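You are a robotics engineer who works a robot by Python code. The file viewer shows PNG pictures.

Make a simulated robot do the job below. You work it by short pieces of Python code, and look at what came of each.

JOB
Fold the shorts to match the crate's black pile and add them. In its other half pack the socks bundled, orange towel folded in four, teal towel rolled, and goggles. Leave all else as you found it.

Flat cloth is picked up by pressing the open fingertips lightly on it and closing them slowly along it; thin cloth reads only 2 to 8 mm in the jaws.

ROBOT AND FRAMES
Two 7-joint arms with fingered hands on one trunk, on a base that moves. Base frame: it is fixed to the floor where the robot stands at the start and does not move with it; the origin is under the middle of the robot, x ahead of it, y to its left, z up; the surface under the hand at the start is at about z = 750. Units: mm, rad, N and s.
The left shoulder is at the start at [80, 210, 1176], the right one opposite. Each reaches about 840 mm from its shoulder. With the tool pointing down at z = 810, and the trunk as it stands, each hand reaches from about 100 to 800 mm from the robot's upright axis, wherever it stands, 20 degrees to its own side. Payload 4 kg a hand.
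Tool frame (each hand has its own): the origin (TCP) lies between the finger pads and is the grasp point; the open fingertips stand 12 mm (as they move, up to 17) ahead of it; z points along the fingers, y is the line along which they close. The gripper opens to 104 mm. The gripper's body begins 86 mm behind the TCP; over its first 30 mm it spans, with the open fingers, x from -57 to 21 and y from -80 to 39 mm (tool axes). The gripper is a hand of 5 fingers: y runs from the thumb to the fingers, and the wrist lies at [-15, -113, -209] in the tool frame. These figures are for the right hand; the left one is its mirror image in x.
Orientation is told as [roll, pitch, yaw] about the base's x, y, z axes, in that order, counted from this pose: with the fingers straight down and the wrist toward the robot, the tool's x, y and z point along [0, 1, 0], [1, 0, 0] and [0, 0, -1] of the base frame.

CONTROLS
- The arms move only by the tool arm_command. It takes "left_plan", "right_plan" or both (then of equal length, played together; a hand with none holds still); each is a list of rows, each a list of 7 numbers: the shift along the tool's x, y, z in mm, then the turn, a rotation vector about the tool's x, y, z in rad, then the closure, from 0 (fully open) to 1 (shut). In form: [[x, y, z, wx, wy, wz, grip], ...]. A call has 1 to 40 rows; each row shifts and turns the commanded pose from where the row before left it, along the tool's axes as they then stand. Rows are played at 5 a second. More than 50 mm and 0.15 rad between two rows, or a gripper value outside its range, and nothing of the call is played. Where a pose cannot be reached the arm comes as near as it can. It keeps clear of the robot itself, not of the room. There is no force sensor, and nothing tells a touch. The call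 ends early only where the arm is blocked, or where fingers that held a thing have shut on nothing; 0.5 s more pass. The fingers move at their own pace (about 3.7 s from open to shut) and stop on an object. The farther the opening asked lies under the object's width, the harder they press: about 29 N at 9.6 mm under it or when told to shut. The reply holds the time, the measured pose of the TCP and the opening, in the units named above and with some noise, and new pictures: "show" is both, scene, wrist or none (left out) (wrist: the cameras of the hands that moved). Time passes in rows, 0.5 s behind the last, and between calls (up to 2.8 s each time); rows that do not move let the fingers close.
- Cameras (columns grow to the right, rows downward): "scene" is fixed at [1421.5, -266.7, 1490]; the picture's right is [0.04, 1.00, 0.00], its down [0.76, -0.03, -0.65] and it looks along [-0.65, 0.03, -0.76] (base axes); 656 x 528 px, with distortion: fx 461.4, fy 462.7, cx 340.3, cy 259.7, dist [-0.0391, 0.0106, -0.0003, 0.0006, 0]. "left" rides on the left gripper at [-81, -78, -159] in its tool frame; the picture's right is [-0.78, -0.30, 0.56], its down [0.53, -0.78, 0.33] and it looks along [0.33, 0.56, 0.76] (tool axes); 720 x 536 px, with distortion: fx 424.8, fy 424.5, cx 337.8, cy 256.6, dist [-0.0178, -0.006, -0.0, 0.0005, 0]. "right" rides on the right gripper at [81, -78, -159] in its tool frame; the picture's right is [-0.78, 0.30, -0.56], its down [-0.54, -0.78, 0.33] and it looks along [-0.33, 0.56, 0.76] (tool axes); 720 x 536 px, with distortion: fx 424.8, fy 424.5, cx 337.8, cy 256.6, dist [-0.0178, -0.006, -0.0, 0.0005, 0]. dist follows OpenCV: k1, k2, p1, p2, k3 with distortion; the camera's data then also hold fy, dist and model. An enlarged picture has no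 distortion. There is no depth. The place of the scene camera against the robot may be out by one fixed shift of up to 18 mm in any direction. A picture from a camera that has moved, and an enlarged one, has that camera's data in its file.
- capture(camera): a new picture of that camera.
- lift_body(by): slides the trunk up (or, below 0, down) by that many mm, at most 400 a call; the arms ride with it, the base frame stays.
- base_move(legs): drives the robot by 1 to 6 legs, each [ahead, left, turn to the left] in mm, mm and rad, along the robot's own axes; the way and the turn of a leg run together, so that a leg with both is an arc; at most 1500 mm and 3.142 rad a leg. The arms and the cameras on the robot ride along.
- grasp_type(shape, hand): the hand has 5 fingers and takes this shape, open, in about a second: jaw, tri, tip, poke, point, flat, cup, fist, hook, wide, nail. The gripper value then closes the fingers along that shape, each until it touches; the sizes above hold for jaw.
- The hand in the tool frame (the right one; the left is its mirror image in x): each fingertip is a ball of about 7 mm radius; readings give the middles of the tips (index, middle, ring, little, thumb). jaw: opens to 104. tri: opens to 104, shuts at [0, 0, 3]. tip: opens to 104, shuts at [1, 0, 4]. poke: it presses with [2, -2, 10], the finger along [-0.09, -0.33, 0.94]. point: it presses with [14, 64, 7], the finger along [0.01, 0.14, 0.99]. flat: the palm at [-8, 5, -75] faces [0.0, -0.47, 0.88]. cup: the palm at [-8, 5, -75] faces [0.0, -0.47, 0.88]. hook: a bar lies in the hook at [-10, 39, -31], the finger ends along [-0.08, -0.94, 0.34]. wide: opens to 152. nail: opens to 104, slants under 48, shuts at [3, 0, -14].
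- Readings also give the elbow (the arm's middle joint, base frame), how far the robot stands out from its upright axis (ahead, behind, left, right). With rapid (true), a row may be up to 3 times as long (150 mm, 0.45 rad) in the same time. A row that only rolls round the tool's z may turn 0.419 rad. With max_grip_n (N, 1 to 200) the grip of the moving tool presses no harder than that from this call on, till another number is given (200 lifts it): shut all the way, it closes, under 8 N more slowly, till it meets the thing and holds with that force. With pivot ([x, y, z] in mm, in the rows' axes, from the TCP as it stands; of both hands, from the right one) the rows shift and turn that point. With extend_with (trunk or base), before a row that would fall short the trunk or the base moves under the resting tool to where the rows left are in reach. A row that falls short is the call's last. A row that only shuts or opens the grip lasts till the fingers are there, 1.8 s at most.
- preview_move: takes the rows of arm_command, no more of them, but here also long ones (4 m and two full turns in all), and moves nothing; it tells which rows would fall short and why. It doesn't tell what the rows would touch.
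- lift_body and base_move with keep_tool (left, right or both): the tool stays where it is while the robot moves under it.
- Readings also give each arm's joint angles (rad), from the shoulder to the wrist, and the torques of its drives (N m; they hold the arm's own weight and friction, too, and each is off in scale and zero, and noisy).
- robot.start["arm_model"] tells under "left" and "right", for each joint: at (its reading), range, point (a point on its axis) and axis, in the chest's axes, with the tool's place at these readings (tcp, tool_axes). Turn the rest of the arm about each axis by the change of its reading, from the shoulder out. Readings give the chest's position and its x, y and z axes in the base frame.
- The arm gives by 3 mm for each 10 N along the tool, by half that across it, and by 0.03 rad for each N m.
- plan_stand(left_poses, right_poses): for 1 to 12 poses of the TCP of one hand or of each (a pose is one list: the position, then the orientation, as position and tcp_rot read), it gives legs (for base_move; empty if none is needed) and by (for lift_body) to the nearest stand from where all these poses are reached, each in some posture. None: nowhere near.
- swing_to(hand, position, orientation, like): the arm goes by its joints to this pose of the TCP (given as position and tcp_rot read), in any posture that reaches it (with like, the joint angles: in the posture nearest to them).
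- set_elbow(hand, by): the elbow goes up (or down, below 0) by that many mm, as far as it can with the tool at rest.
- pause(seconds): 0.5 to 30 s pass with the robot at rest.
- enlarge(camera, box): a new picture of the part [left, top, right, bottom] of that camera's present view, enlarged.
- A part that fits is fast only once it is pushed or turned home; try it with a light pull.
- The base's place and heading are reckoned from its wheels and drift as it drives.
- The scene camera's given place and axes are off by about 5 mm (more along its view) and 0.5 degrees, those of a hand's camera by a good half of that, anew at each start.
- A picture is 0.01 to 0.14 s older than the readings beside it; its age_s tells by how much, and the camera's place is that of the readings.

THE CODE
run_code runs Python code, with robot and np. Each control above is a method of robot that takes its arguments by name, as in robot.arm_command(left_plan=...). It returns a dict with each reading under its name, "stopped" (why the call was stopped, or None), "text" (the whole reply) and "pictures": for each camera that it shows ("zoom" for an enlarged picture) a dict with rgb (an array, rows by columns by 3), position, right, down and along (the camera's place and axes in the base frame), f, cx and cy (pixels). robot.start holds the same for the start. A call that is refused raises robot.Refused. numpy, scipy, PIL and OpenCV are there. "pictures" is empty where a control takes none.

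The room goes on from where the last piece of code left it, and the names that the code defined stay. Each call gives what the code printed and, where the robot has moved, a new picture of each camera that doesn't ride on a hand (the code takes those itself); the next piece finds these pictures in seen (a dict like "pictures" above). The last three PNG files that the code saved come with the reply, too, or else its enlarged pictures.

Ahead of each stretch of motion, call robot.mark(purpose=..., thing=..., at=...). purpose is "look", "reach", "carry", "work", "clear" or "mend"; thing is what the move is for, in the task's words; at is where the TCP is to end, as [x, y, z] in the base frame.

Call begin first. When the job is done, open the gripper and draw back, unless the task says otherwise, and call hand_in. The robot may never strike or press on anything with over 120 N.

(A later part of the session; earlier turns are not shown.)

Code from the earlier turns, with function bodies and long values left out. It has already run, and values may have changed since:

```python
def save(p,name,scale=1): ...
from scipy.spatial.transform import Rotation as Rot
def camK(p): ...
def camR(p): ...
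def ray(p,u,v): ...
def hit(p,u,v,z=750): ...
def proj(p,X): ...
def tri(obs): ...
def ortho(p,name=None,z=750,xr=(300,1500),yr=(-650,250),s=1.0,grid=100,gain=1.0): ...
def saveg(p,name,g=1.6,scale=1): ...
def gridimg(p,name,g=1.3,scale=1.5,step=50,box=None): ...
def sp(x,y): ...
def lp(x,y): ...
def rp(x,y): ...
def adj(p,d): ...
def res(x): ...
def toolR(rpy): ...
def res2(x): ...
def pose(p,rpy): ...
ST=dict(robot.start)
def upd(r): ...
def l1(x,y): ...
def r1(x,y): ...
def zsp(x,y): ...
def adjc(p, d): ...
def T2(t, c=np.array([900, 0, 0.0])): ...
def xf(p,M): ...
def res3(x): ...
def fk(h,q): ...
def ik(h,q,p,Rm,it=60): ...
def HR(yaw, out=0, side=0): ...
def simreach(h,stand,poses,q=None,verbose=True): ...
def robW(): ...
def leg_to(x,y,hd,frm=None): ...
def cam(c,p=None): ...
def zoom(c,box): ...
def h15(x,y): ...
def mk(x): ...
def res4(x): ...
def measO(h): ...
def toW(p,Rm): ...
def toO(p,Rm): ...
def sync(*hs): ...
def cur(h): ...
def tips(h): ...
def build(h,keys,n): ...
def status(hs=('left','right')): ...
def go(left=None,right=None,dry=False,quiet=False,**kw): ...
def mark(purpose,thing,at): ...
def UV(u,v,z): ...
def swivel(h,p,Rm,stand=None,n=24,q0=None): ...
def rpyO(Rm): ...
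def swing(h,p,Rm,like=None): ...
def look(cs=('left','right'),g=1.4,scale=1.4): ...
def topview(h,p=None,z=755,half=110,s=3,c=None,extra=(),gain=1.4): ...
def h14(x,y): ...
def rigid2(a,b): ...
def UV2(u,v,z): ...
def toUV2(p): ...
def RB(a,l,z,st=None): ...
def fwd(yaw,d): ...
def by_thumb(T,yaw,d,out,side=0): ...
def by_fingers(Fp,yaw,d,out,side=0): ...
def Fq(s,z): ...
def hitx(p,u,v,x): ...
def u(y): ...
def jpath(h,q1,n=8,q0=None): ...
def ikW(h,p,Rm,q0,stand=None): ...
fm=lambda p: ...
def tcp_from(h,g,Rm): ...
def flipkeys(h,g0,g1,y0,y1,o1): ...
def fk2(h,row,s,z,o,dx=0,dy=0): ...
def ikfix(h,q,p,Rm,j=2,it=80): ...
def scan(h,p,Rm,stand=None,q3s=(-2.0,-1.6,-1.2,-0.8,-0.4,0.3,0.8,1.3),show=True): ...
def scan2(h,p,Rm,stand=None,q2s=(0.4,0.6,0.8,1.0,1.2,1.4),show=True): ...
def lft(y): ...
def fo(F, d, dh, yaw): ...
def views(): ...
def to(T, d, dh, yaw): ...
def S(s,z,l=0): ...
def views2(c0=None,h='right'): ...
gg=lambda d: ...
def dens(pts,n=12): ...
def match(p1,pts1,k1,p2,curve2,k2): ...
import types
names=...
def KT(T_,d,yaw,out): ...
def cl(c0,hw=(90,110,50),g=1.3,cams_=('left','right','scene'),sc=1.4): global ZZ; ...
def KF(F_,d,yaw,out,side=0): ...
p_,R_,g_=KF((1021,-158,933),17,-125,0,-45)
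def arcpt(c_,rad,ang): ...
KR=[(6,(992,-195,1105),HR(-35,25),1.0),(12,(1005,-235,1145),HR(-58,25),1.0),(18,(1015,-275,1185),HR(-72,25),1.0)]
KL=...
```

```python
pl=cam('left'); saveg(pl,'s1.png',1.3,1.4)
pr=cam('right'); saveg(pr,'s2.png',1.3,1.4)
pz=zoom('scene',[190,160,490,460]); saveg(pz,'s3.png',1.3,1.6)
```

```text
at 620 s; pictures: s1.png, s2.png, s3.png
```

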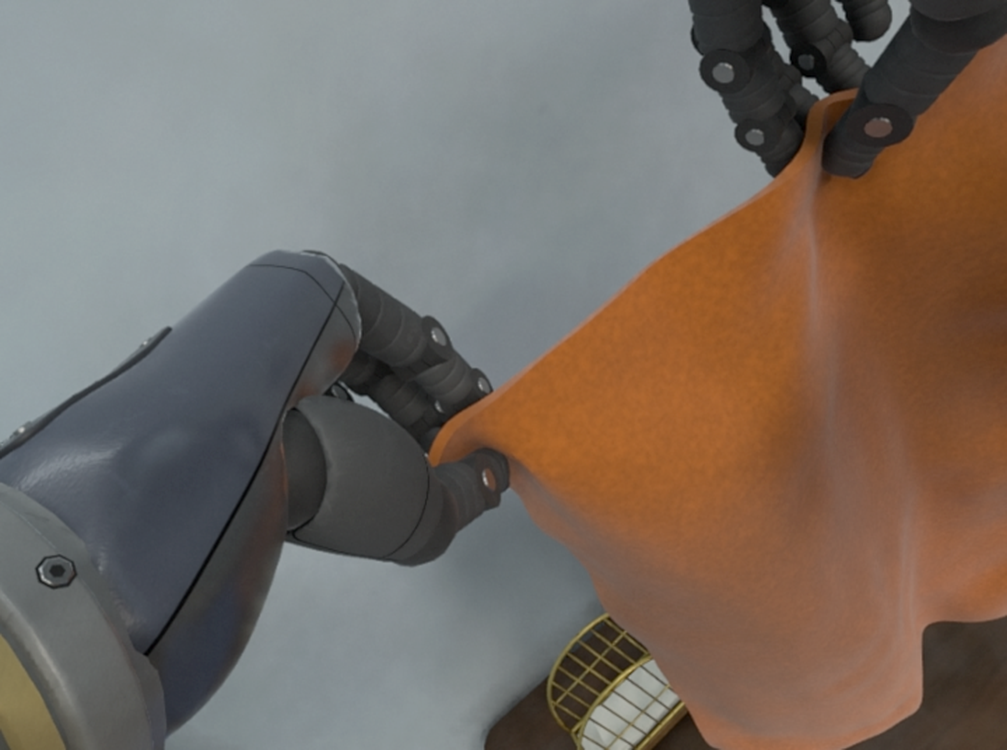

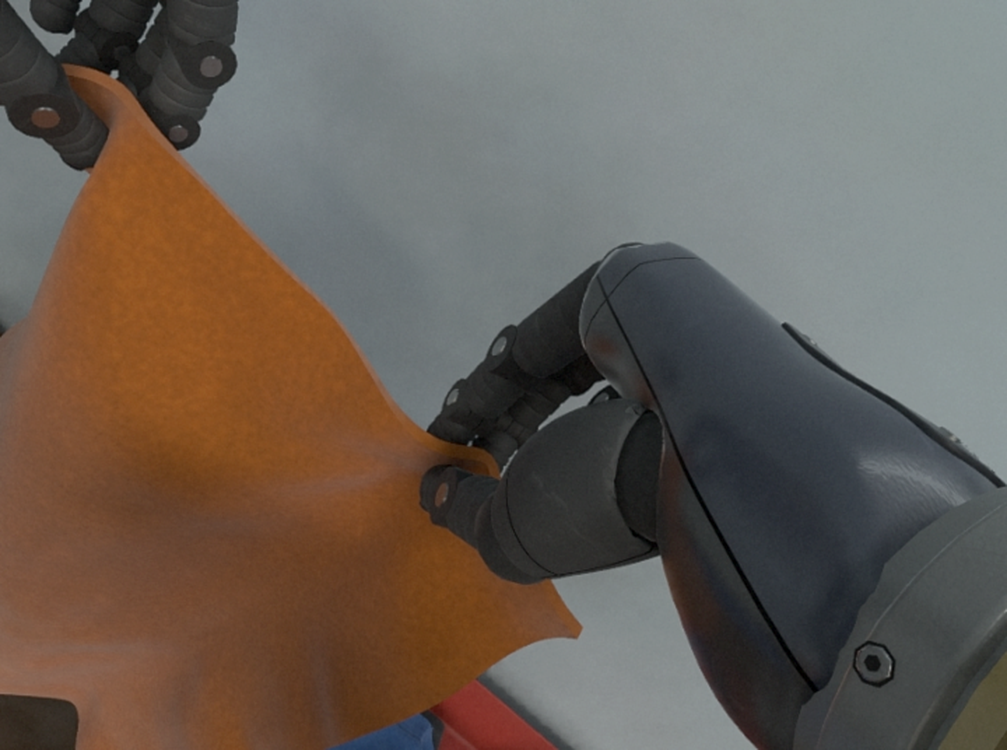

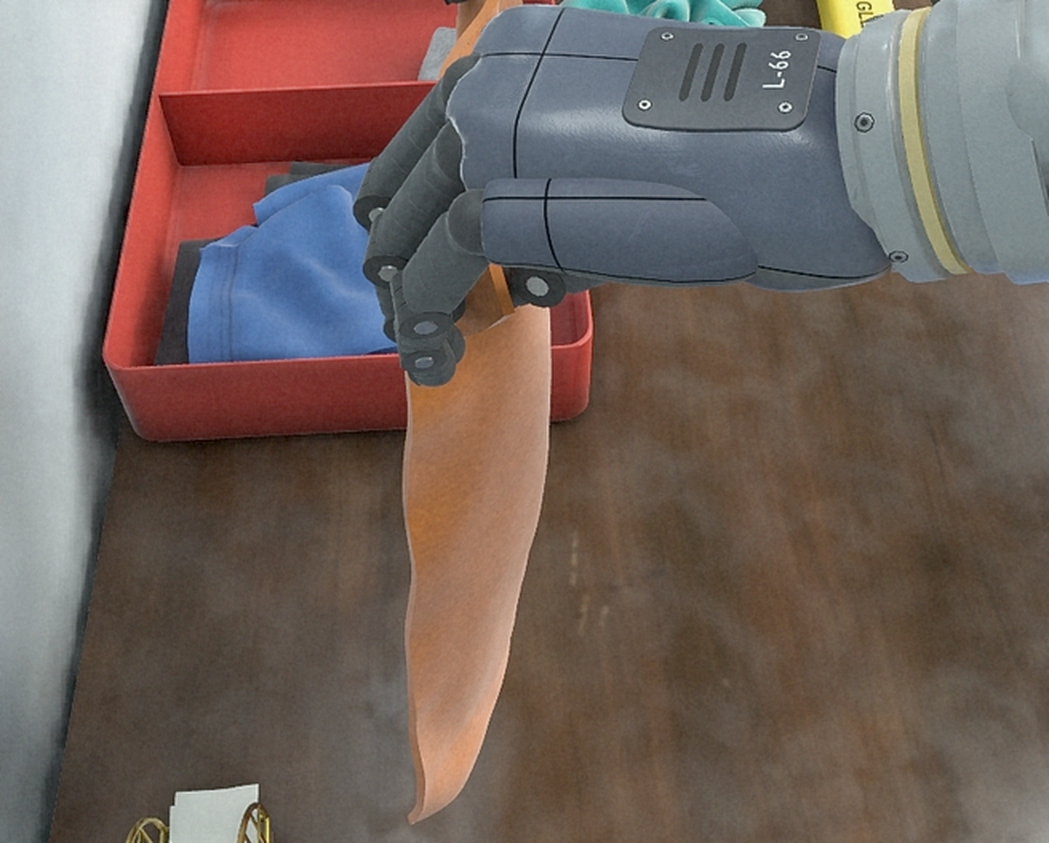

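```python
print('C',tri([(pz,412/1.6,823/1.6),(pl,705/1.4,738/1.4)]))
for zz in (760,780,800,820): print(zz,np.round(hit(pz,412/1.6,823/1.6,zz)),[np.round(hit(pl,a_/1.4,b_/1.4,zz)) for a_,b_ in [(705,738),(860,745),(918,708),(925,627),(1000,620)]],[np.round(hit(pr,a_/1.4,b_/1.4,zz)) for a_,b_ in [(5,695),(75,703),(80,745)]])
print('A',tri([(pr,580/1.4,635/1.4),(cam('scene'),330,118)]))
print('S',tri([(pl,926/1.4,627/1.4),(pr,74/1.4,703/1.4)]))
```

```text
C (array([1219.28988695, -321.01530653,  864.80615438]), [np.float64(3.7280226367041016), np.float64(3.7280226367041625)])
760 [1188. -326.  760.] [array([1237., -375.,  760.]), array([1146., -305.,  760.]), array([1098., -300.,  760.]), array([1051., -334.,  760.]), array([1013., -307.,  760.])] [array([1097., -302.,  760.]), array([1058., -325.,  760.]), array([1035., -308.,  760.])]
780 [1195. -324.  780.] [array([1233., -366.,  780.]), array([1146., -298.,  780.]), array([1100., -293.,  780.]), array([1054., -326.,  780.]), array([1018., -300.,  780.])] [array([1095., -295.,  780.]), array([1058., -317.,  780.]), array([1035., -301.,  780.])]
800 [1201. -323.  800.] [array([1230., -356.,  800.]), array([1145., -291.,  800.]), array([1101., -286.,  800.]), array([1057., -317.,  800.]), array([1022., -292.,  800.])] [array([1093., -288.,  800.]), array([1057., -310.,  800.]), array([1036., -294.,  800.])]
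820 [1208. -321.  820.] [array([1226., -346.,  820.]), array([1145., -284.,  820.]), array([1102., -279.,  820.]), array([1060., -309.,  820.]), array([1027., -285.,  820.])] [array([1092., -281.,  820.]), array([1057., -302.,  820.]), array([1036., -287.,  820.])]
A (array([ 949.6236618 , -264.19446297, 1178.01113265]), [np.float64(1.4205047608501162), np.float64(1.4205047608499837)])
S (array([1058.14865365, -308.63433187,  811.4215751 ]), [np.float64(3.4523399226552582), np.float64(3.4523399226551232)])
at 621 s; pictures: none, as the robot has not moved
```

```python
def both(keys,xr=1016,sp=157,yr=-72,yl=-108):
    KR=[(n_,(xr,y_,z_),HR(yr,o_),1.0) for n_,y_,z_,o_ in keys]
    KL=[(n_,(xr+sp,y_,z_),HR(yl,o_),1.0) for n_,y_,z_,o_ in keys]
    return KL,KR
KL,KR=both([(3,-265,1155,27),(7,-205,1110,30),(13,-110,1020,30),(18,-35,945,28)])
go(left=KL,right=KR,dry=True)
```

```text
left max step 22.4 rot 0.013
right max step 22.4 rot 0.013
every row is in reach
left fingertips at the last pose, as now bent (base frame): [[1188.0, -28.0, 948.0], [1206.0, -30.0, 948.0], [1223.0, -30.0, 949.0], [1239.0, -31.0, 960.0], [1197.0, -17.0, 945.0]]
right fingertips at the last pose, as now bent (base frame): [[1050.0, -31.0, 945.0], [1035.0, -36.0, 946.0], [1017.0, -36.0, 945.0], [1001.0, -38.0, 958.0], [1040.0, -19.0, 940.0]]
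left model: max err 0.0 lowest elbow [1421.  395. 1055.] last elbow [1421.  395. 1055.] q [ 1.5   1.13 -1.82  2.14  0.63 -0.53  0.49]
right model: max err 0.0 lowest elbow [ 688.    9. 1162.] last elbow [ 688.    9. 1162.] q [ 0.21  1.49 -1.96  2.04  0.19 -1.55  1.9 ]
at 621 s; pictures: scene
```

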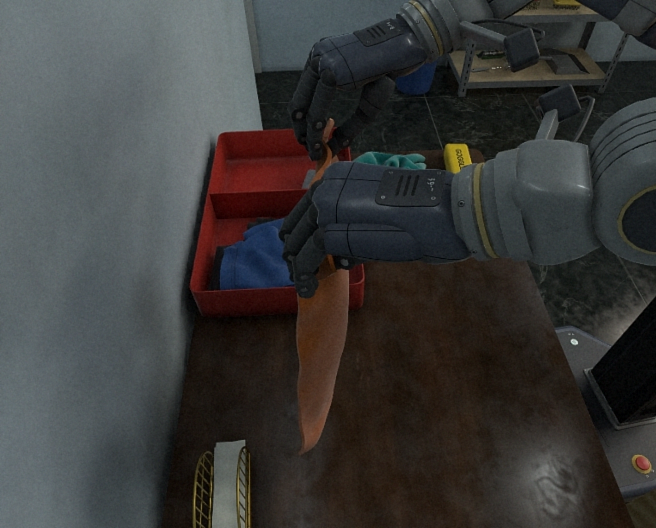

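```python
KL,KR=both([(3,-265,1155,27),(7,-205,1110,30),(13,-110,1025,30),(16,-65,985,28)])
mark('work','orange towel',(1094,-65,985))
go(left=KL,right=KR)
pl=cam('left'); saveg(pl,'s1.png',1.3,1.4)
pr=cam('right'); saveg(pr,'s2.png',1.3,1.4)
pz=zoom('scene',[240,240,540,500]); saveg(pz,'s3.png',1.3,1.6)
```

```text
left at [1172.2  -63.1  986.6] off [-0.8  1.9  1.6] rot off [ 0.1 -0.1 -0.1] open 4.1 elbow [1434.  356. 1089.] q [ 1.36  1.27 -1.66  2.1   0.77 -0.59  0.55] tq [0.06, 7.63, 4.97, 2.42, -0.45, 1.06, 0.03]
   tips [[-6.4, 9.7, 4.1], [11.3, 8.1, 2.9], [28.0, 3.5, 0.2], [42.6, 5.9, -11.9], [-1.4, -3.7, 0.3]] low z [980.5 980.8 981.1 993.  977.6]
right at [1016.5  -65.   985.2] off [0.5 0.  0.2] rot off [-0.1  0.2  0. ] open 1.6 elbow [ 670.   13. 1190.] q [ 0.26  1.6  -1.84  2.02  0.33 -1.47  1.8 ] tq [0.43, 10.42, 6.86, 0.61, -0.8, -0.49, -0.03]
   tips [[6.2, 7.1, 3.5], [-9.5, 7.3, 3.3], [-27.1, 0.5, 0.8], [-42.9, 3.5, -11.9], [-0.4, -8.2, 1.8]] low z [978.4 978.8 977.8 990.5 972.8]
t 625.6 chest z 1177.0
at 627 s; pictures: scene, s1.png, s2.png, s3.png
```

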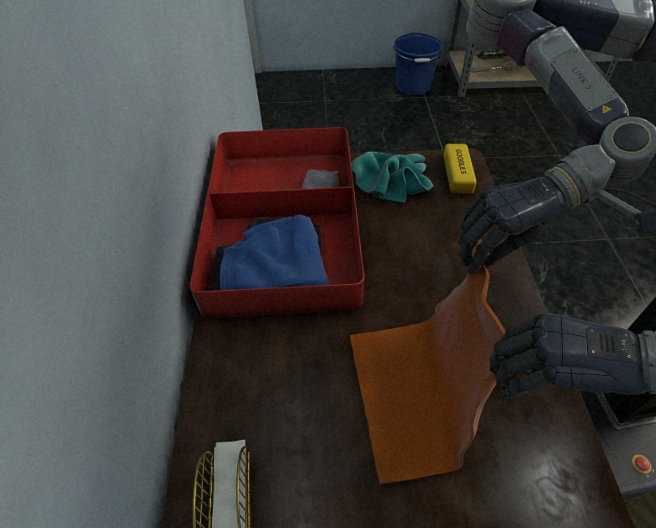

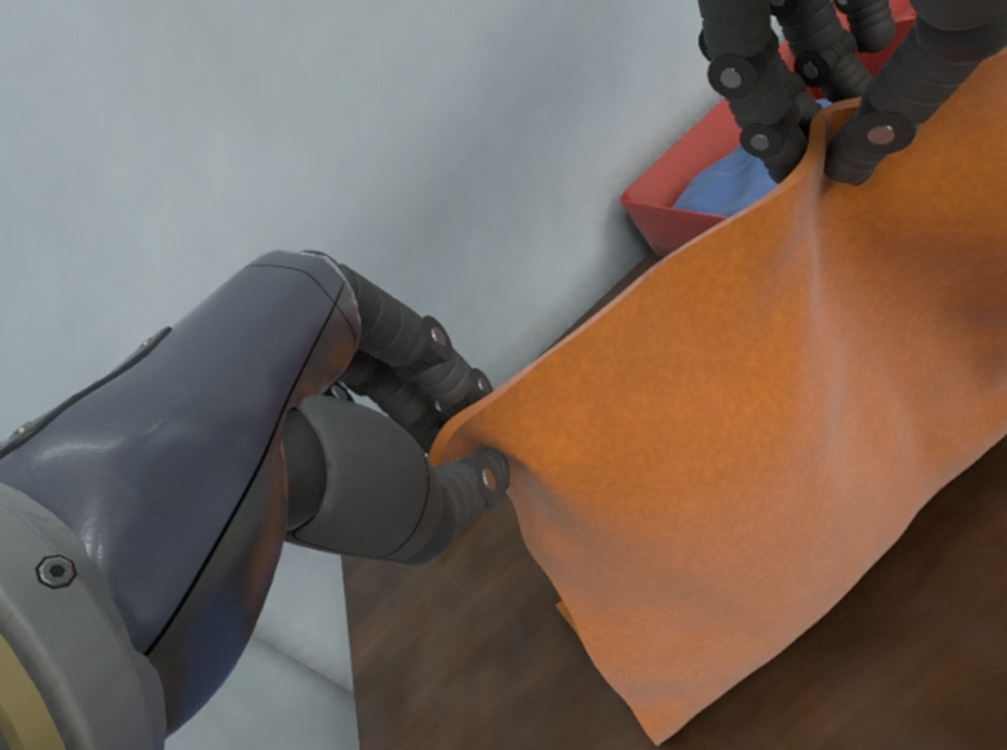

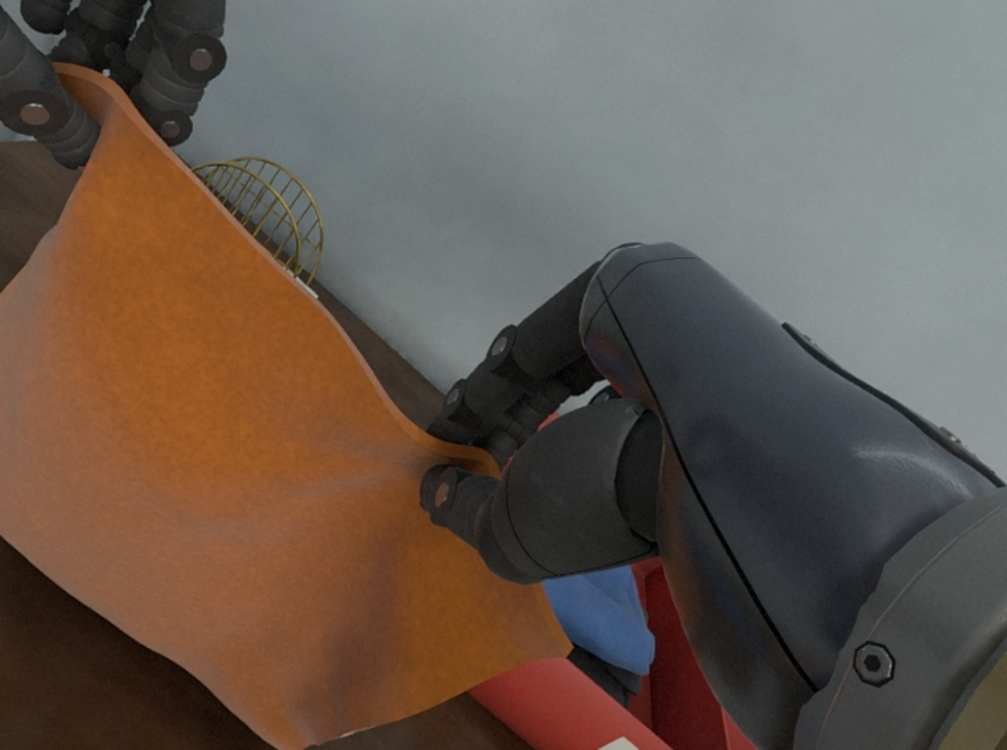

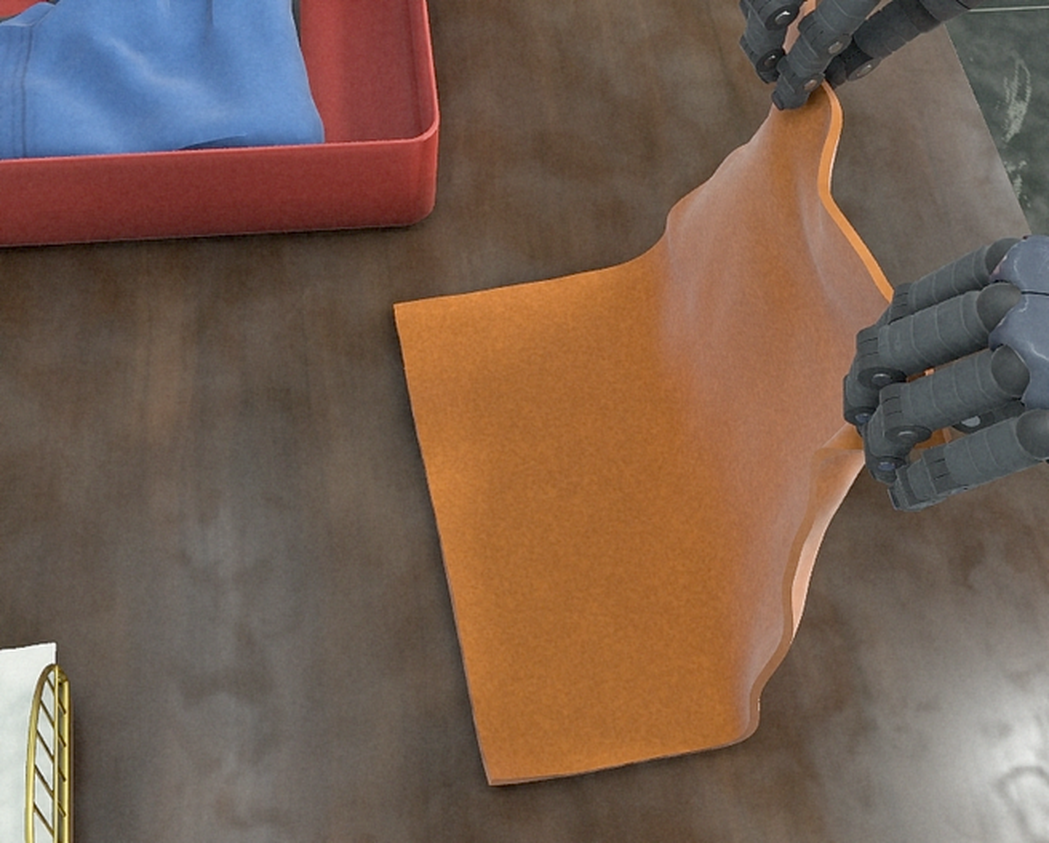

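```python
for nm,q_ in dict(D=(395,304),C=(492,780),D2=(600,270),C2=(720,741),Dm=(500,288),Cm=(600,765)).items(): print(nm,np.round(hit(pz,q_[0]/1.6,q_[1]/1.6,755),1))
Dc=hit(pz,395/1.6,304/1.6,755); Cc=hit(pz,492/1.6,780/1.6,755); print(np.linalg.norm(Cc-Dc),np.degrees(np.arctan2(*(Cc-Dc)[1::-1])))
print('left edge');E1=match(pl,[(512,490),(522,535),(555,590),(585,645),(620,695),(657,742)],1.4,pz,[(860,428),(830,450),(815,480),(800,530),(790,580),(788,630),(775,665),(755,695),(752,725),(740,740)],1.6)
cl((1173,-65,985),hw=(120,120,60),cams_=('right',))
```

```text
D [ 982.  -237.4  755. ]
C [1233.  -207.8  755. ]
D2 [ 965.  -118.7  755. ]
C2 [1221. -101.  755.]
Dm [ 974.3 -177.2  755. ]
Cm [1228.8 -157.8  755. ]
252.6886013053805 6.7230715600136985
left edge
(512, 490) [1174.6  -86.6  953. ] 0.14 [828. 455.]
(522, 535) [1186.7  -92.6  928.3] 0.15 [805. 513.]
(555, 590) [1194.9  -91.7  894.2] 0.11 [792. 568.]
(585, 645) [1204.5  -88.2  860. ] 0.1 [788. 622.]
(620, 695) [1214.4  -91.8  812. ] 0.01 [762. 685.]
(657, 742) [1222.7  -93.   760.7] 0.22 [740. 740.]
at 627 s; pictures: s2.png
```

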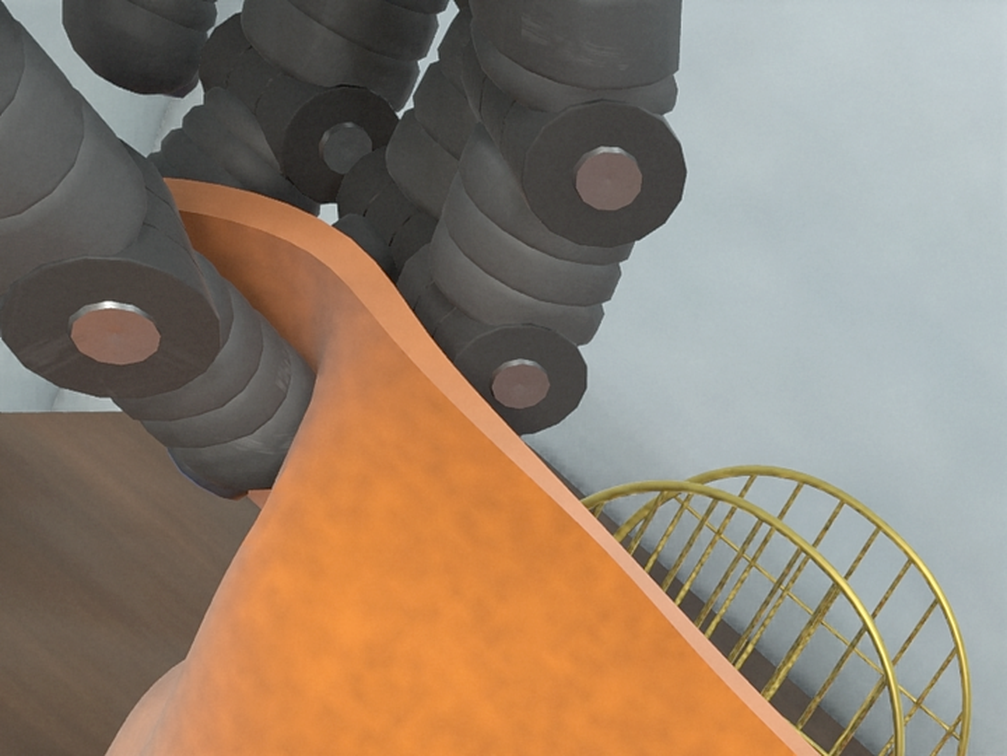

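```python
ex=(Cc-Dc)/np.linalg.norm(Cc-Dc); ey=np.array([-ex[1],ex[0],0])
def fk(keys,yr=-66,yl=-102):
    KR=[];KL=[]
    for n_,dx,z_,o_,sd in keys:
        pr_=Dc+69*ex+(175-dx)*ey; pl_=Dc+226*ex+(178-dx)*ey
        KR.append((n_,(pr_[0],pr_[1],z_),HR(yr,o_,sd),1.0)); KL.append((n_,(pl_[0],pl_[1],z_),HR(yl,o_,-sd),1.0))
    return KL,KR
KL,KR=fk([(5,-30,927,22,5),(9,20,920,12,9),(13,75,893,2,12),(17,122,835,-8,13),(21,148,792,-15,13)])
for a_,b_ in zip(KL,KR):
    cl_=np.array(a_[1])+a_[2]@[-81,-78,-159]; cr_=np.array(b_[1])+b_[2]@[81,-78,-159]; print(np.round(b_[1]),np.round(a_[1]),np.round(np.linalg.norm(cl_-cr_)))
go(left=KL,right=KR,dry=True)
```

```text
[1027.  -26.  927.] [1182.   -4.  927.] 105.0
[1032.  -75.  920.] [1188.  -54.  920.] 114.0
[1039. -130.  893.] [1194. -109.  893.] 120.0
[1044. -177.  835.] [1200. -155.  835.] 113.0
[1047. -202.  792.] [1203. -181.  792.] 102.0
left max step 28.2 rot 0.047
right max step 23.3 rot 0.047
every row is in reach
left fingertips at the last pose, as now bent (base frame): [[1222.0, -171.0, 789.0], [1240.0, -173.0, 786.0], [1258.0, -173.0, 786.0], [1274.0, -181.0, 794.0], [1232.0, -161.0, 794.0]]
right fingertips at the last pose, as now bent (base frame): [[1087.0, -194.0, 789.0], [1073.0, -201.0, 786.0], [1055.0, -204.0, 786.0], [1042.0, -218.0, 794.0], [1075.0, -185.0, 793.0]]
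Traceback (most recent call last):
  File "code204", line 11, in <module>
    go(left=KL,right=KR,dry=True)
    ~~^^^^^^^^^^^^^^^^^^^^^^^^^^^
  File "code16", line 43, in go
    q,e,pts=ik(h,q,Rb.T@(p-o),Rb.T@Rm);E.append(Rb@pts[3]+o);es.append(e)
            ~~^^^^^^^^^^^^^^^^^^^^^^^^
  File "code13", line 14, in ik
    P,Rc,pts,axs=fk(h,q)
                 ~~^^^^^
  File "code204", line 4, in fk
    for n_,dx,z_,o_,sd in keys:
        ^^^^^^^^^^^^^^
ValueError: not enough values to unpack (expected 5, got 1)
at 627 s; pictures: scene
```

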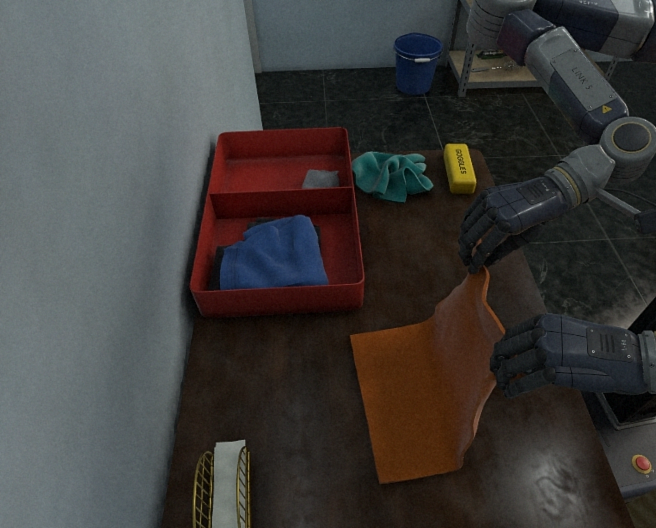

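```python
foldkeys=fk
def fk(h,q):
    m_=robot.start['arm_model'][h]
    Rm=np.eye(3); t_=np.zeros(3); pts=[]; axs=[]
    for i in range(7):
        pt=Rm@np.array(m_['point'][i],float)+t_; ax=Rm@np.array(m_['axis'][i],float); ax=ax/np.linalg.norm(ax)
        Ri=Rot.from_rotvec(ax*(q[i]-m_['at'][i])).as_matrix()
        Rm=Ri@Rm; t_=Ri@(t_-pt)+pt; pts.append(pt); axs.append(ax)
    return Rm@np.array(m_['tcp'],float)+t_, Rm@np.array(m_['tool_axes'],float).T, np.array(pts), np.array(axs)
for h in ('left','right'):
    q_=np.array(ST[h+'_joint angles']); print(np.round(q_,2)); print(ikW(h,cur(h)[0],cur(h)[1],q_))
fu={}
for nm,f_ in list(globals().items()):
    if isinstance(f_,types.FunctionType):
        for n_ in names(f_.__code__):
            if isinstance(globals().get(n_),types.FunctionType):
                a_=f_.__code__.co_filename; b_=globals()[n_].__code__.co_filename
                try:
                    if int(b_[4:])>=160 and int(a_[4:])<160: print(nm,a_,'uses',n_,b_)
                except: pass
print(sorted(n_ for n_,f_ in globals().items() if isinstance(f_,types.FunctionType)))
print(np.round(robot.start['arm_model']['right']['range'],2))
go(left=KL,right=KR,dry=True)
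```

```text
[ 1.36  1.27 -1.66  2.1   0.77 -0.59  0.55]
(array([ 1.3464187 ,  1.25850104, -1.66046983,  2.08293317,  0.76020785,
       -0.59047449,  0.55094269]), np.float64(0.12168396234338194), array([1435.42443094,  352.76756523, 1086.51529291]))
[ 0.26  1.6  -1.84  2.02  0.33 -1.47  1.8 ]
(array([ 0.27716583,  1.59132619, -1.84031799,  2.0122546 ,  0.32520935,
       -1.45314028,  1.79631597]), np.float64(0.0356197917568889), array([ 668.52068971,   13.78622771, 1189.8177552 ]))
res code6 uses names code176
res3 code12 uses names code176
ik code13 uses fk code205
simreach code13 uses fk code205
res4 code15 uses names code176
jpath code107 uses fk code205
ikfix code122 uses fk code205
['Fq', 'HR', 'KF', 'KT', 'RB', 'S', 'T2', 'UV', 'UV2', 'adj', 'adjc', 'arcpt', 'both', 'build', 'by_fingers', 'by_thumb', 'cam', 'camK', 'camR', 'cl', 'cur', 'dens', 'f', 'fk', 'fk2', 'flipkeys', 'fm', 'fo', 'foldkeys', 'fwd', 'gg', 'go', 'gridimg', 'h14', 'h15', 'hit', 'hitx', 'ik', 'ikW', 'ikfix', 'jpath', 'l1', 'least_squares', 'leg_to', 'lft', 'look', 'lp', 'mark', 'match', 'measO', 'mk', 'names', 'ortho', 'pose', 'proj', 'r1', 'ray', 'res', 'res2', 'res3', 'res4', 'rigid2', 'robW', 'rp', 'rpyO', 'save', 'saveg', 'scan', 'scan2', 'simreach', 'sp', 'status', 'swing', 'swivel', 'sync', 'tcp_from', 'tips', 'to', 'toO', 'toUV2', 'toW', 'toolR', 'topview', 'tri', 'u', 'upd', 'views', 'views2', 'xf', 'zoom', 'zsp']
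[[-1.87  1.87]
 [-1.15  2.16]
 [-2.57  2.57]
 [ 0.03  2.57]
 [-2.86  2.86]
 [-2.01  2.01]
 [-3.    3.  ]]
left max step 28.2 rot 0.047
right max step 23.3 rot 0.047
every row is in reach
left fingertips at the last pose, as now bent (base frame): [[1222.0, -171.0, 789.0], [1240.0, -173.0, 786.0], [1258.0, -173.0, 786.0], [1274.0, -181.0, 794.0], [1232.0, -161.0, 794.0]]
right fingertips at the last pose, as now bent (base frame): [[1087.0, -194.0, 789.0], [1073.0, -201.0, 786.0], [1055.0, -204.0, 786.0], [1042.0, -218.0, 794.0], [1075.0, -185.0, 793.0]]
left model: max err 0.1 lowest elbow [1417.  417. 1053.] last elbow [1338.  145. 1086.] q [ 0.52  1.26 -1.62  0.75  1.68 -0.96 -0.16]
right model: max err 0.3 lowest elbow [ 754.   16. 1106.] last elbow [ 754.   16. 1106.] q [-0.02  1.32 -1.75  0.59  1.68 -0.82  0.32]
at 627 s; pictures: scene
```

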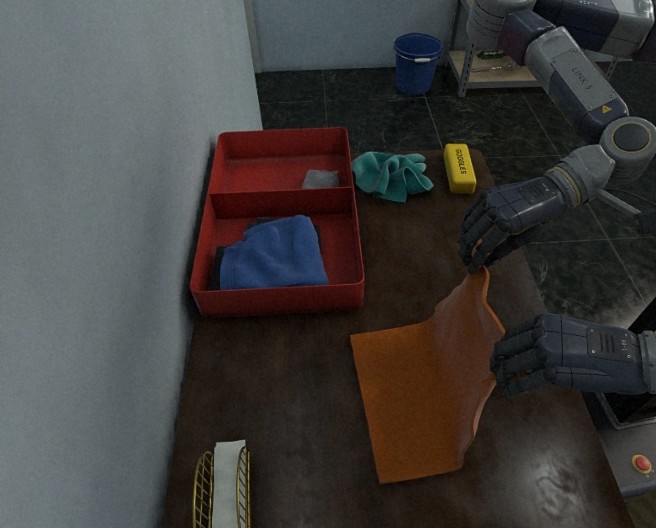

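```python
mark('work','orange towel',(1125,-195,785))
go(left=KL,right=KR)
pl=cam('left'); saveg(pl,'s1.png',1.3,1.4)
pr=cam('right'); saveg(pr,'s2.png',1.3,1.4)
pz=zoom('scene',[300,290,540,500]); saveg(pz,'s3.png',1.3,1.6)
```

```text
left at [1202.  -179.   792.9] off [-0.9  2.1  0.9] rot off [-0.1 -0.   0.2] open 4.2 elbow [1341.  151. 1086.] q [ 0.56  1.25 -1.61  0.81  1.64 -0.96 -0.13] tq [0.94, 14.11, 3.79, 2.21, 0.09, 0.6, 0.0]
   tips [[-6.8, 8.9, 3.5], [11.3, 8.1, 2.9], [28.0, 3.5, 0.2], [42.6, 5.9, -11.9], [-0.3, -4.8, 1.7]] low z [781.9 778.6 778.5 786.1 785.6]
right at [1048.3 -202.9  792.5] off [ 0.9 -0.4  0.5] rot off [-0.2  0.1 -0.3] open 1.5 elbow [ 749.   16. 1106.] q [-0.    1.31 -1.73  0.62  1.63 -0.83  0.37] tq [0.79, 15.78, 4.0, 0.49, -0.03, 1.02, 0.04]
   tips [[5.5, 6.9, 3.2], [-9.7, 5.9, 3.3], [-27.1, 0.5, 0.8], [-42.9, 3.5, -11.9], [0.2, -9.3, 3.5]] low z [782.  778.8 778.6 786.3 784.6]
t 631.3 chest z 1178.5
at 631 s; pictures: scene, s1.png, s2.png, s3.png
```

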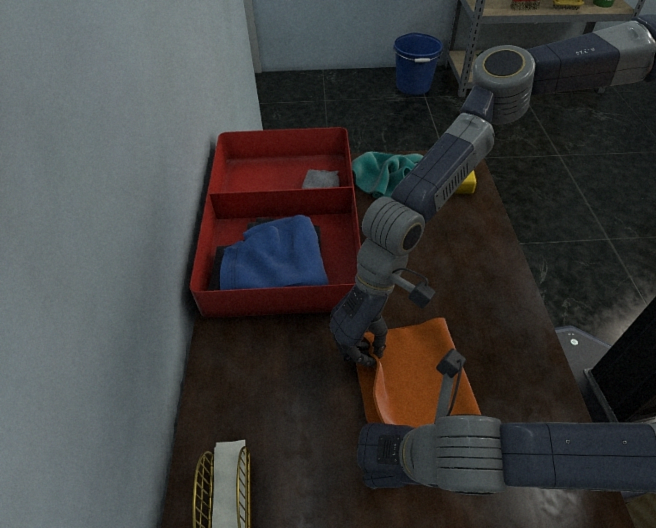

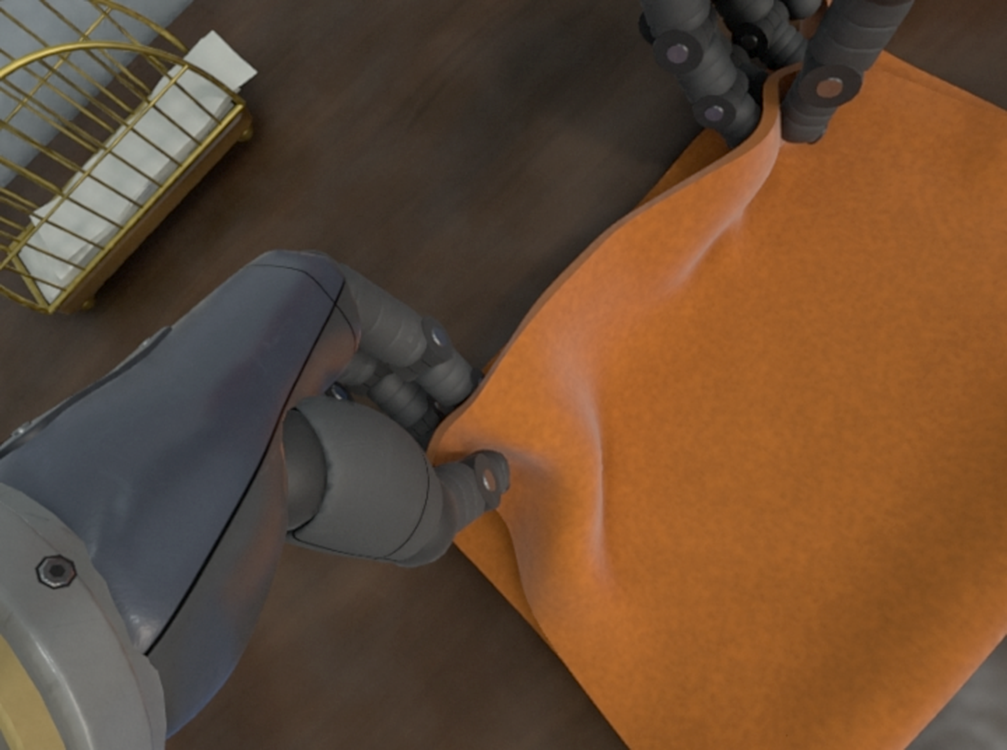

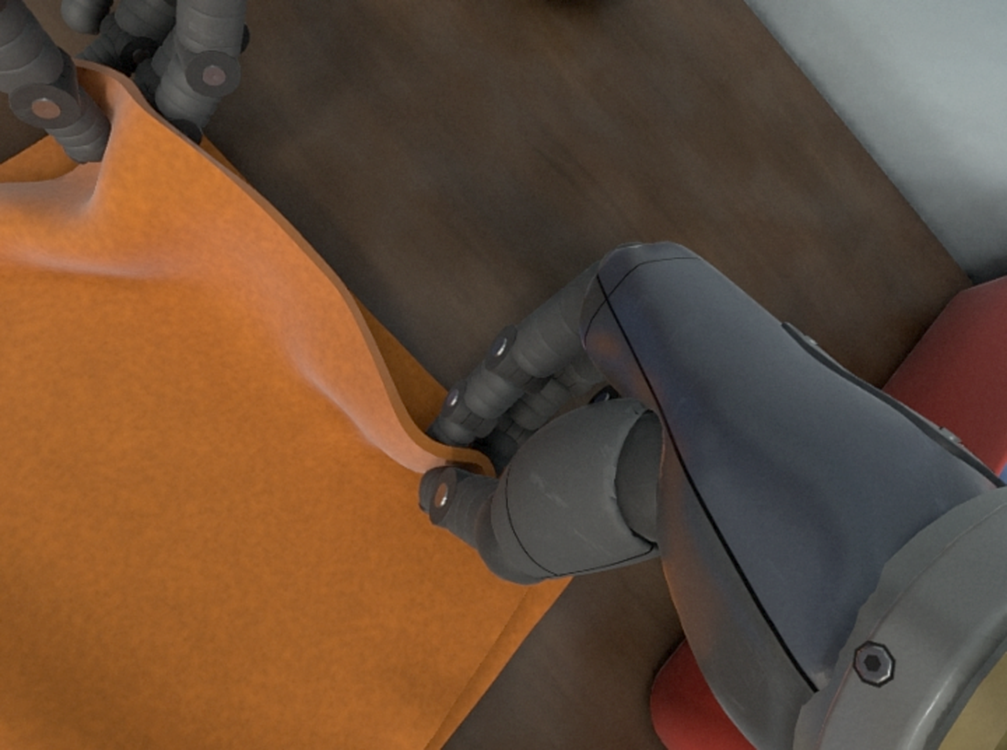

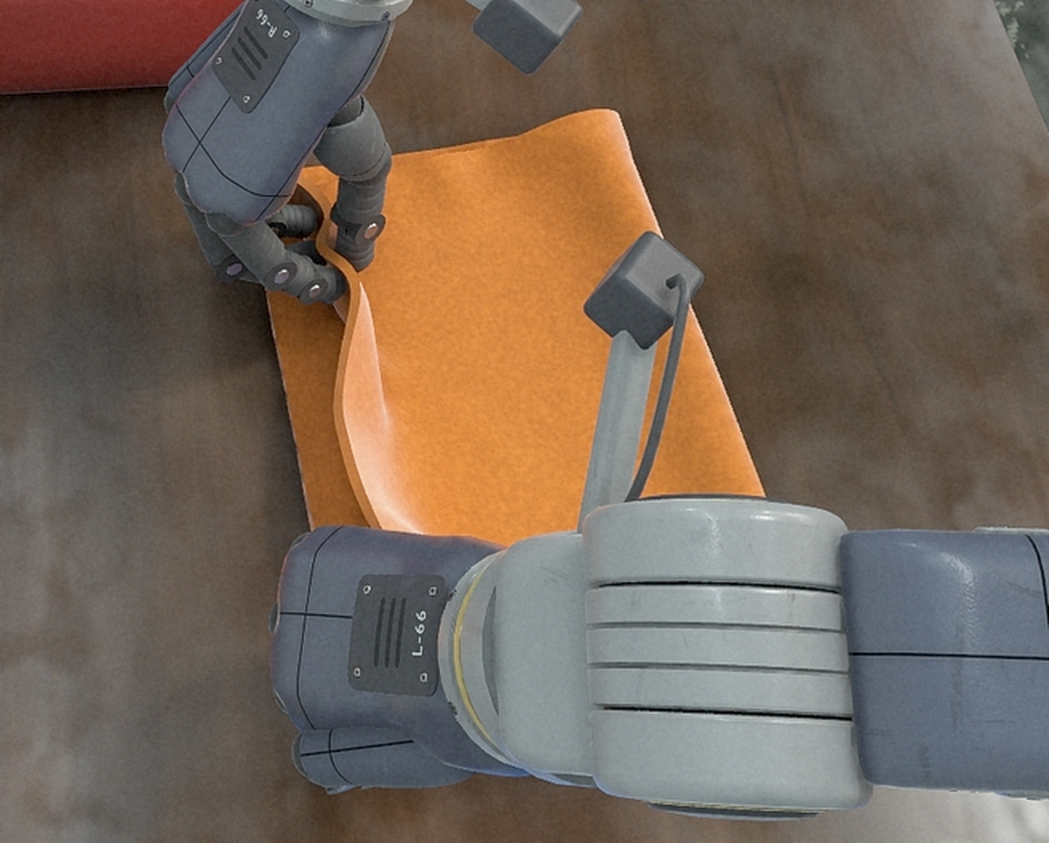

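```python
def uv(X): X=np.array(X)-Dc; return np.round([X@ex,X@ey,X[2]+755],1)
for q_ in [(270,300),(290,420),(310,525)]: print('lower edge',uv(hit(pz,q_[0]/1.6,q_[1]/1.6,755)))
for q_ in [(400,323),(445,385),(205,140)]: print('lower edge R',uv(hit(pr,q_[0]/1.4,q_[1]/1.4,755)))
for q_ in [(615,112),(660,235),(765,495)]: print('fold',uv(hit(pz,q_[0]/1.6,q_[1]/1.6,764)))
Et=match(pz,[(355,290),(345,350),(338,400),(347,460),(372,520)],1.6,pl,[(775,85),(772,125),(750,152),(690,182),(630,218),(580,260),(535,310),(500,365),(475,405),(440,440)],1.4)
print([uv(X) for X in Et])
for q_ in [(760,195),(690,280),(610,380),(605,480),(610,580)]: print('foot',uv(hit(pl,q_[0]/1.4,q_[1]/1.4,762)))
print(uv(cur('right')[0]),uv(cur('left')[0]))
```

```text
lower edge [6.23e+01 3.00e-01 7.55e+02]
lower edge [117.4  -1.5 755. ]
lower edge [161.9  -2.  755. ]
lower edge R [121.8  -5.2 755. ]
lower edge R [ 9.17e+01 -7.00e-01  7.55e+02]
lower edge R [2.26e+02 1.00e-01 7.55e+02]
fold [ -1.2 174.3 764. ]
fold [ 63.8 174.4 764. ]
fold [182.8 178.3 764. ]
(355, 290) [1064.4 -197.4  800.7] 0.14 [761. 138.]
(345, 350) [1089.6 -203.7  797.9] 0.3 [685. 185.]
(338, 400) [1109.5 -208.3  796.3] 0.03 [630. 218.]
(347, 460) [1135.4 -207.3  799.1] 0.08 [572. 268.]
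(372, 520) [1161.1 -200.7  804.7] 0.03 [523. 328.]
[array([ 86.5,  30. , 800.7]), array([110.8,  20.8, 797.9]), array([130.1,  13.9, 796.3]), array([155.8,  11.9, 799.1]), array([182.2,  15.4, 804.7])]
foot [ 81.8  34.  762. ]
foot [123.7  36.1 762. ]
foot [171.8  39.3 762. ]
foot [200.6  62.3 762. ]
foot [225.   86.2 762. ]
[ 69.  27. 792.] [226.  30. 792.]
at 631 s; pictures: none, as the robot has not moved
```

```python
def WP(u_,v_,z_): 
    p_=Dc+u_*ex+v_*ey; return np.array([p_[0],p_[1],z_])
print(uv(tips('right')[4]),uv(tips('left')[4]))
KR=[(2,*by_thumb(WP(66,26,782),-66,17,-12,13)[:2],1.0),(4,*by_thumb(WP(66,21,777),-68,28,-6,13)),(8,*by_thumb(WP(66,13,768),-72,50,2,13)),(9,*by_thumb(WP(66,13,768),-72,52,2,13)),(13,*by_thumb(WP(60,15,830),-70,55,8,13))]
KL=[(2,*by_thumb(WP(228,27,782),-102,17,-12,-13)[:2],1.0),(4,*by_thumb(WP(228,22,777),-100,28,-6,-13)),(8,*by_thumb(WP(228,14,768),-96,50,2,-13)),(9,*by_thumb(WP(228,14,768),-96,52,2,-13)),(13,*by_thumb(WP(234,16,830),-100,55,8,-13))]
for a_,b_ in zip(KL,KR):
    cl_=np.array(a_[1])+a_[2]@[-81,-78,-159]; cr_=np.array(b_[1])+b_[2]@[81,-78,-159]; print(np.round(b_[1]),np.round(a_[1]),np.round(np.linalg.norm(cl_-cr_)))
go(left=KL,right=KR,dry=True)
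```

```text
[ 67.4  36.1 791.6] [226.6  37.1 792.6]
[1048. -212.  783.] [1204. -193.  783.] 107.0
[1050. -222.  778.] [1204. -203.  778.] 109.0
[1053. -241.  772.] [1205. -222.  772.] 102.0
[1053. -242.  772.] [1205. -223.  772.] 102.0
[1048. -241.  837.] [1209. -221.  837.] 126.0
left max step 26.6 rot 0.059
right max step 26.6 rot 0.059
every row is in reach
left fingertips at the last pose, as now bent (base frame): [[1231.0, -212.0, 838.0], [1249.0, -213.0, 834.0], [1266.0, -211.0, 833.0], [1283.0, -214.0, 841.0], [1240.0, -200.0, 837.0]]
right fingertips at the last pose, as now bent (base frame): [[1088.0, -236.0, 836.0], [1073.0, -240.0, 833.0], [1056.0, -242.0, 831.0], [1039.0, -250.0, 840.0], [1077.0, -223.0, 834.0]]
left model: max err 0.3 lowest elbow [1352.  175. 1054.] last elbow [1376.  192. 1074.] q [ 0.74  1.21 -1.61  1.06  1.5  -0.58  0.01]
right model: max err 0.1 lowest elbow [ 745.   16. 1097.] last elbow [ 706.    9. 1141.] q [ 0.15  1.41 -1.96  0.99  0.99 -0.49  1.21]
at 631 s; pictures: scene
```

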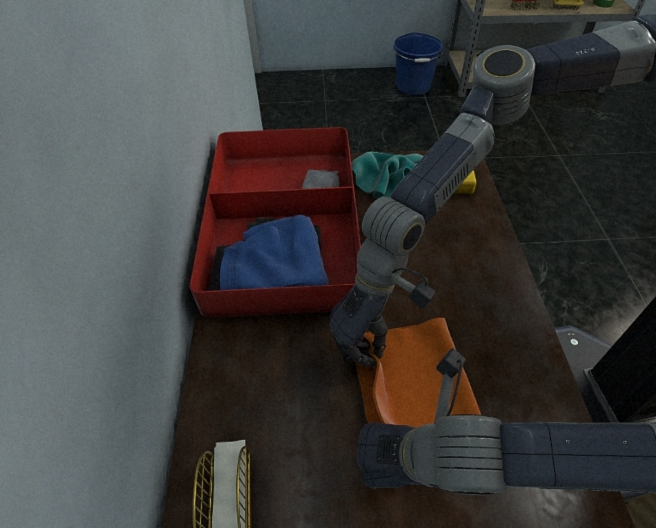

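```python
KR=[(2,*by_thumb(WP(66,31,782),-66,17,-12,13)[:2],1.0),(4,*by_thumb(WP(66,28,778),-68,28,-6,13)),(8,*by_thumb(WP(66,23,769),-72,52,3,13)),(10,*by_thumb(WP(66,23,768),-72,64,5,13))]
KL=[(2,*by_thumb(WP(228,32,782),-102,17,-12,-13)[:2],1.0),(4,*by_thumb(WP(228,29,778),-100,28,-6,-13)),(8,*by_thumb(WP(228,24,769),-96,52,3,-13)),(10,*by_thumb(WP(228,24,768),-96,64,5,-13))]
go(left=KL,right=KR,max_grip_n=200)
pl=cam('left'); saveg(pl,'s1.png',1.3,1.4)
pr=cam('right'); saveg(pr,'s2.png',1.3,1.4)
```

```text
left at [1202.9 -217.   774.2] off [-0.7  1.5  0.6] rot off [0.  0.1 0.2] open 48.8 elbow [1359.  186. 1055.] q [ 0.68  1.14 -1.68  0.97  1.43 -0.49  0.11] tq [0.67, 12.09, 4.7, 2.68, 0.01, 0.96, -0.1]
   tips [[-6.7, 30.9, 4.8], [11.3, 32.9, 3.7], [28.3, 32.1, 0.3], [43.1, 35.1, -11.9], [0.1, -33.9, 2.9]] low z [766.7 763.8 763.2 772.  761.5]
right at [1053.3 -237.8  774.7] off [-0.1 -0.5  1.1] rot off [ 0.1 -0.2  0.1] open 47.6 elbow [ 730.   15. 1107.] q [ 0.06  1.31 -1.98  0.83  1.02 -0.43  1.18] tq [-0.01, 14.52, 5.35, -1.44, -0.17, 0.98, -0.02]
   tips [[5.7, 32.6, 3.8], [-11.1, 32.3, 3.8], [-27.0, 32.1, 0.5], [-43.3, 34.2, -12.6], [-0.5, -33.3, 3.0]] low z [768.1 764.2 763.7 772.9 761.9]
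t 633.7 chest z 1177.5
at 634 s; pictures: scene, s1.png, s2.png
```

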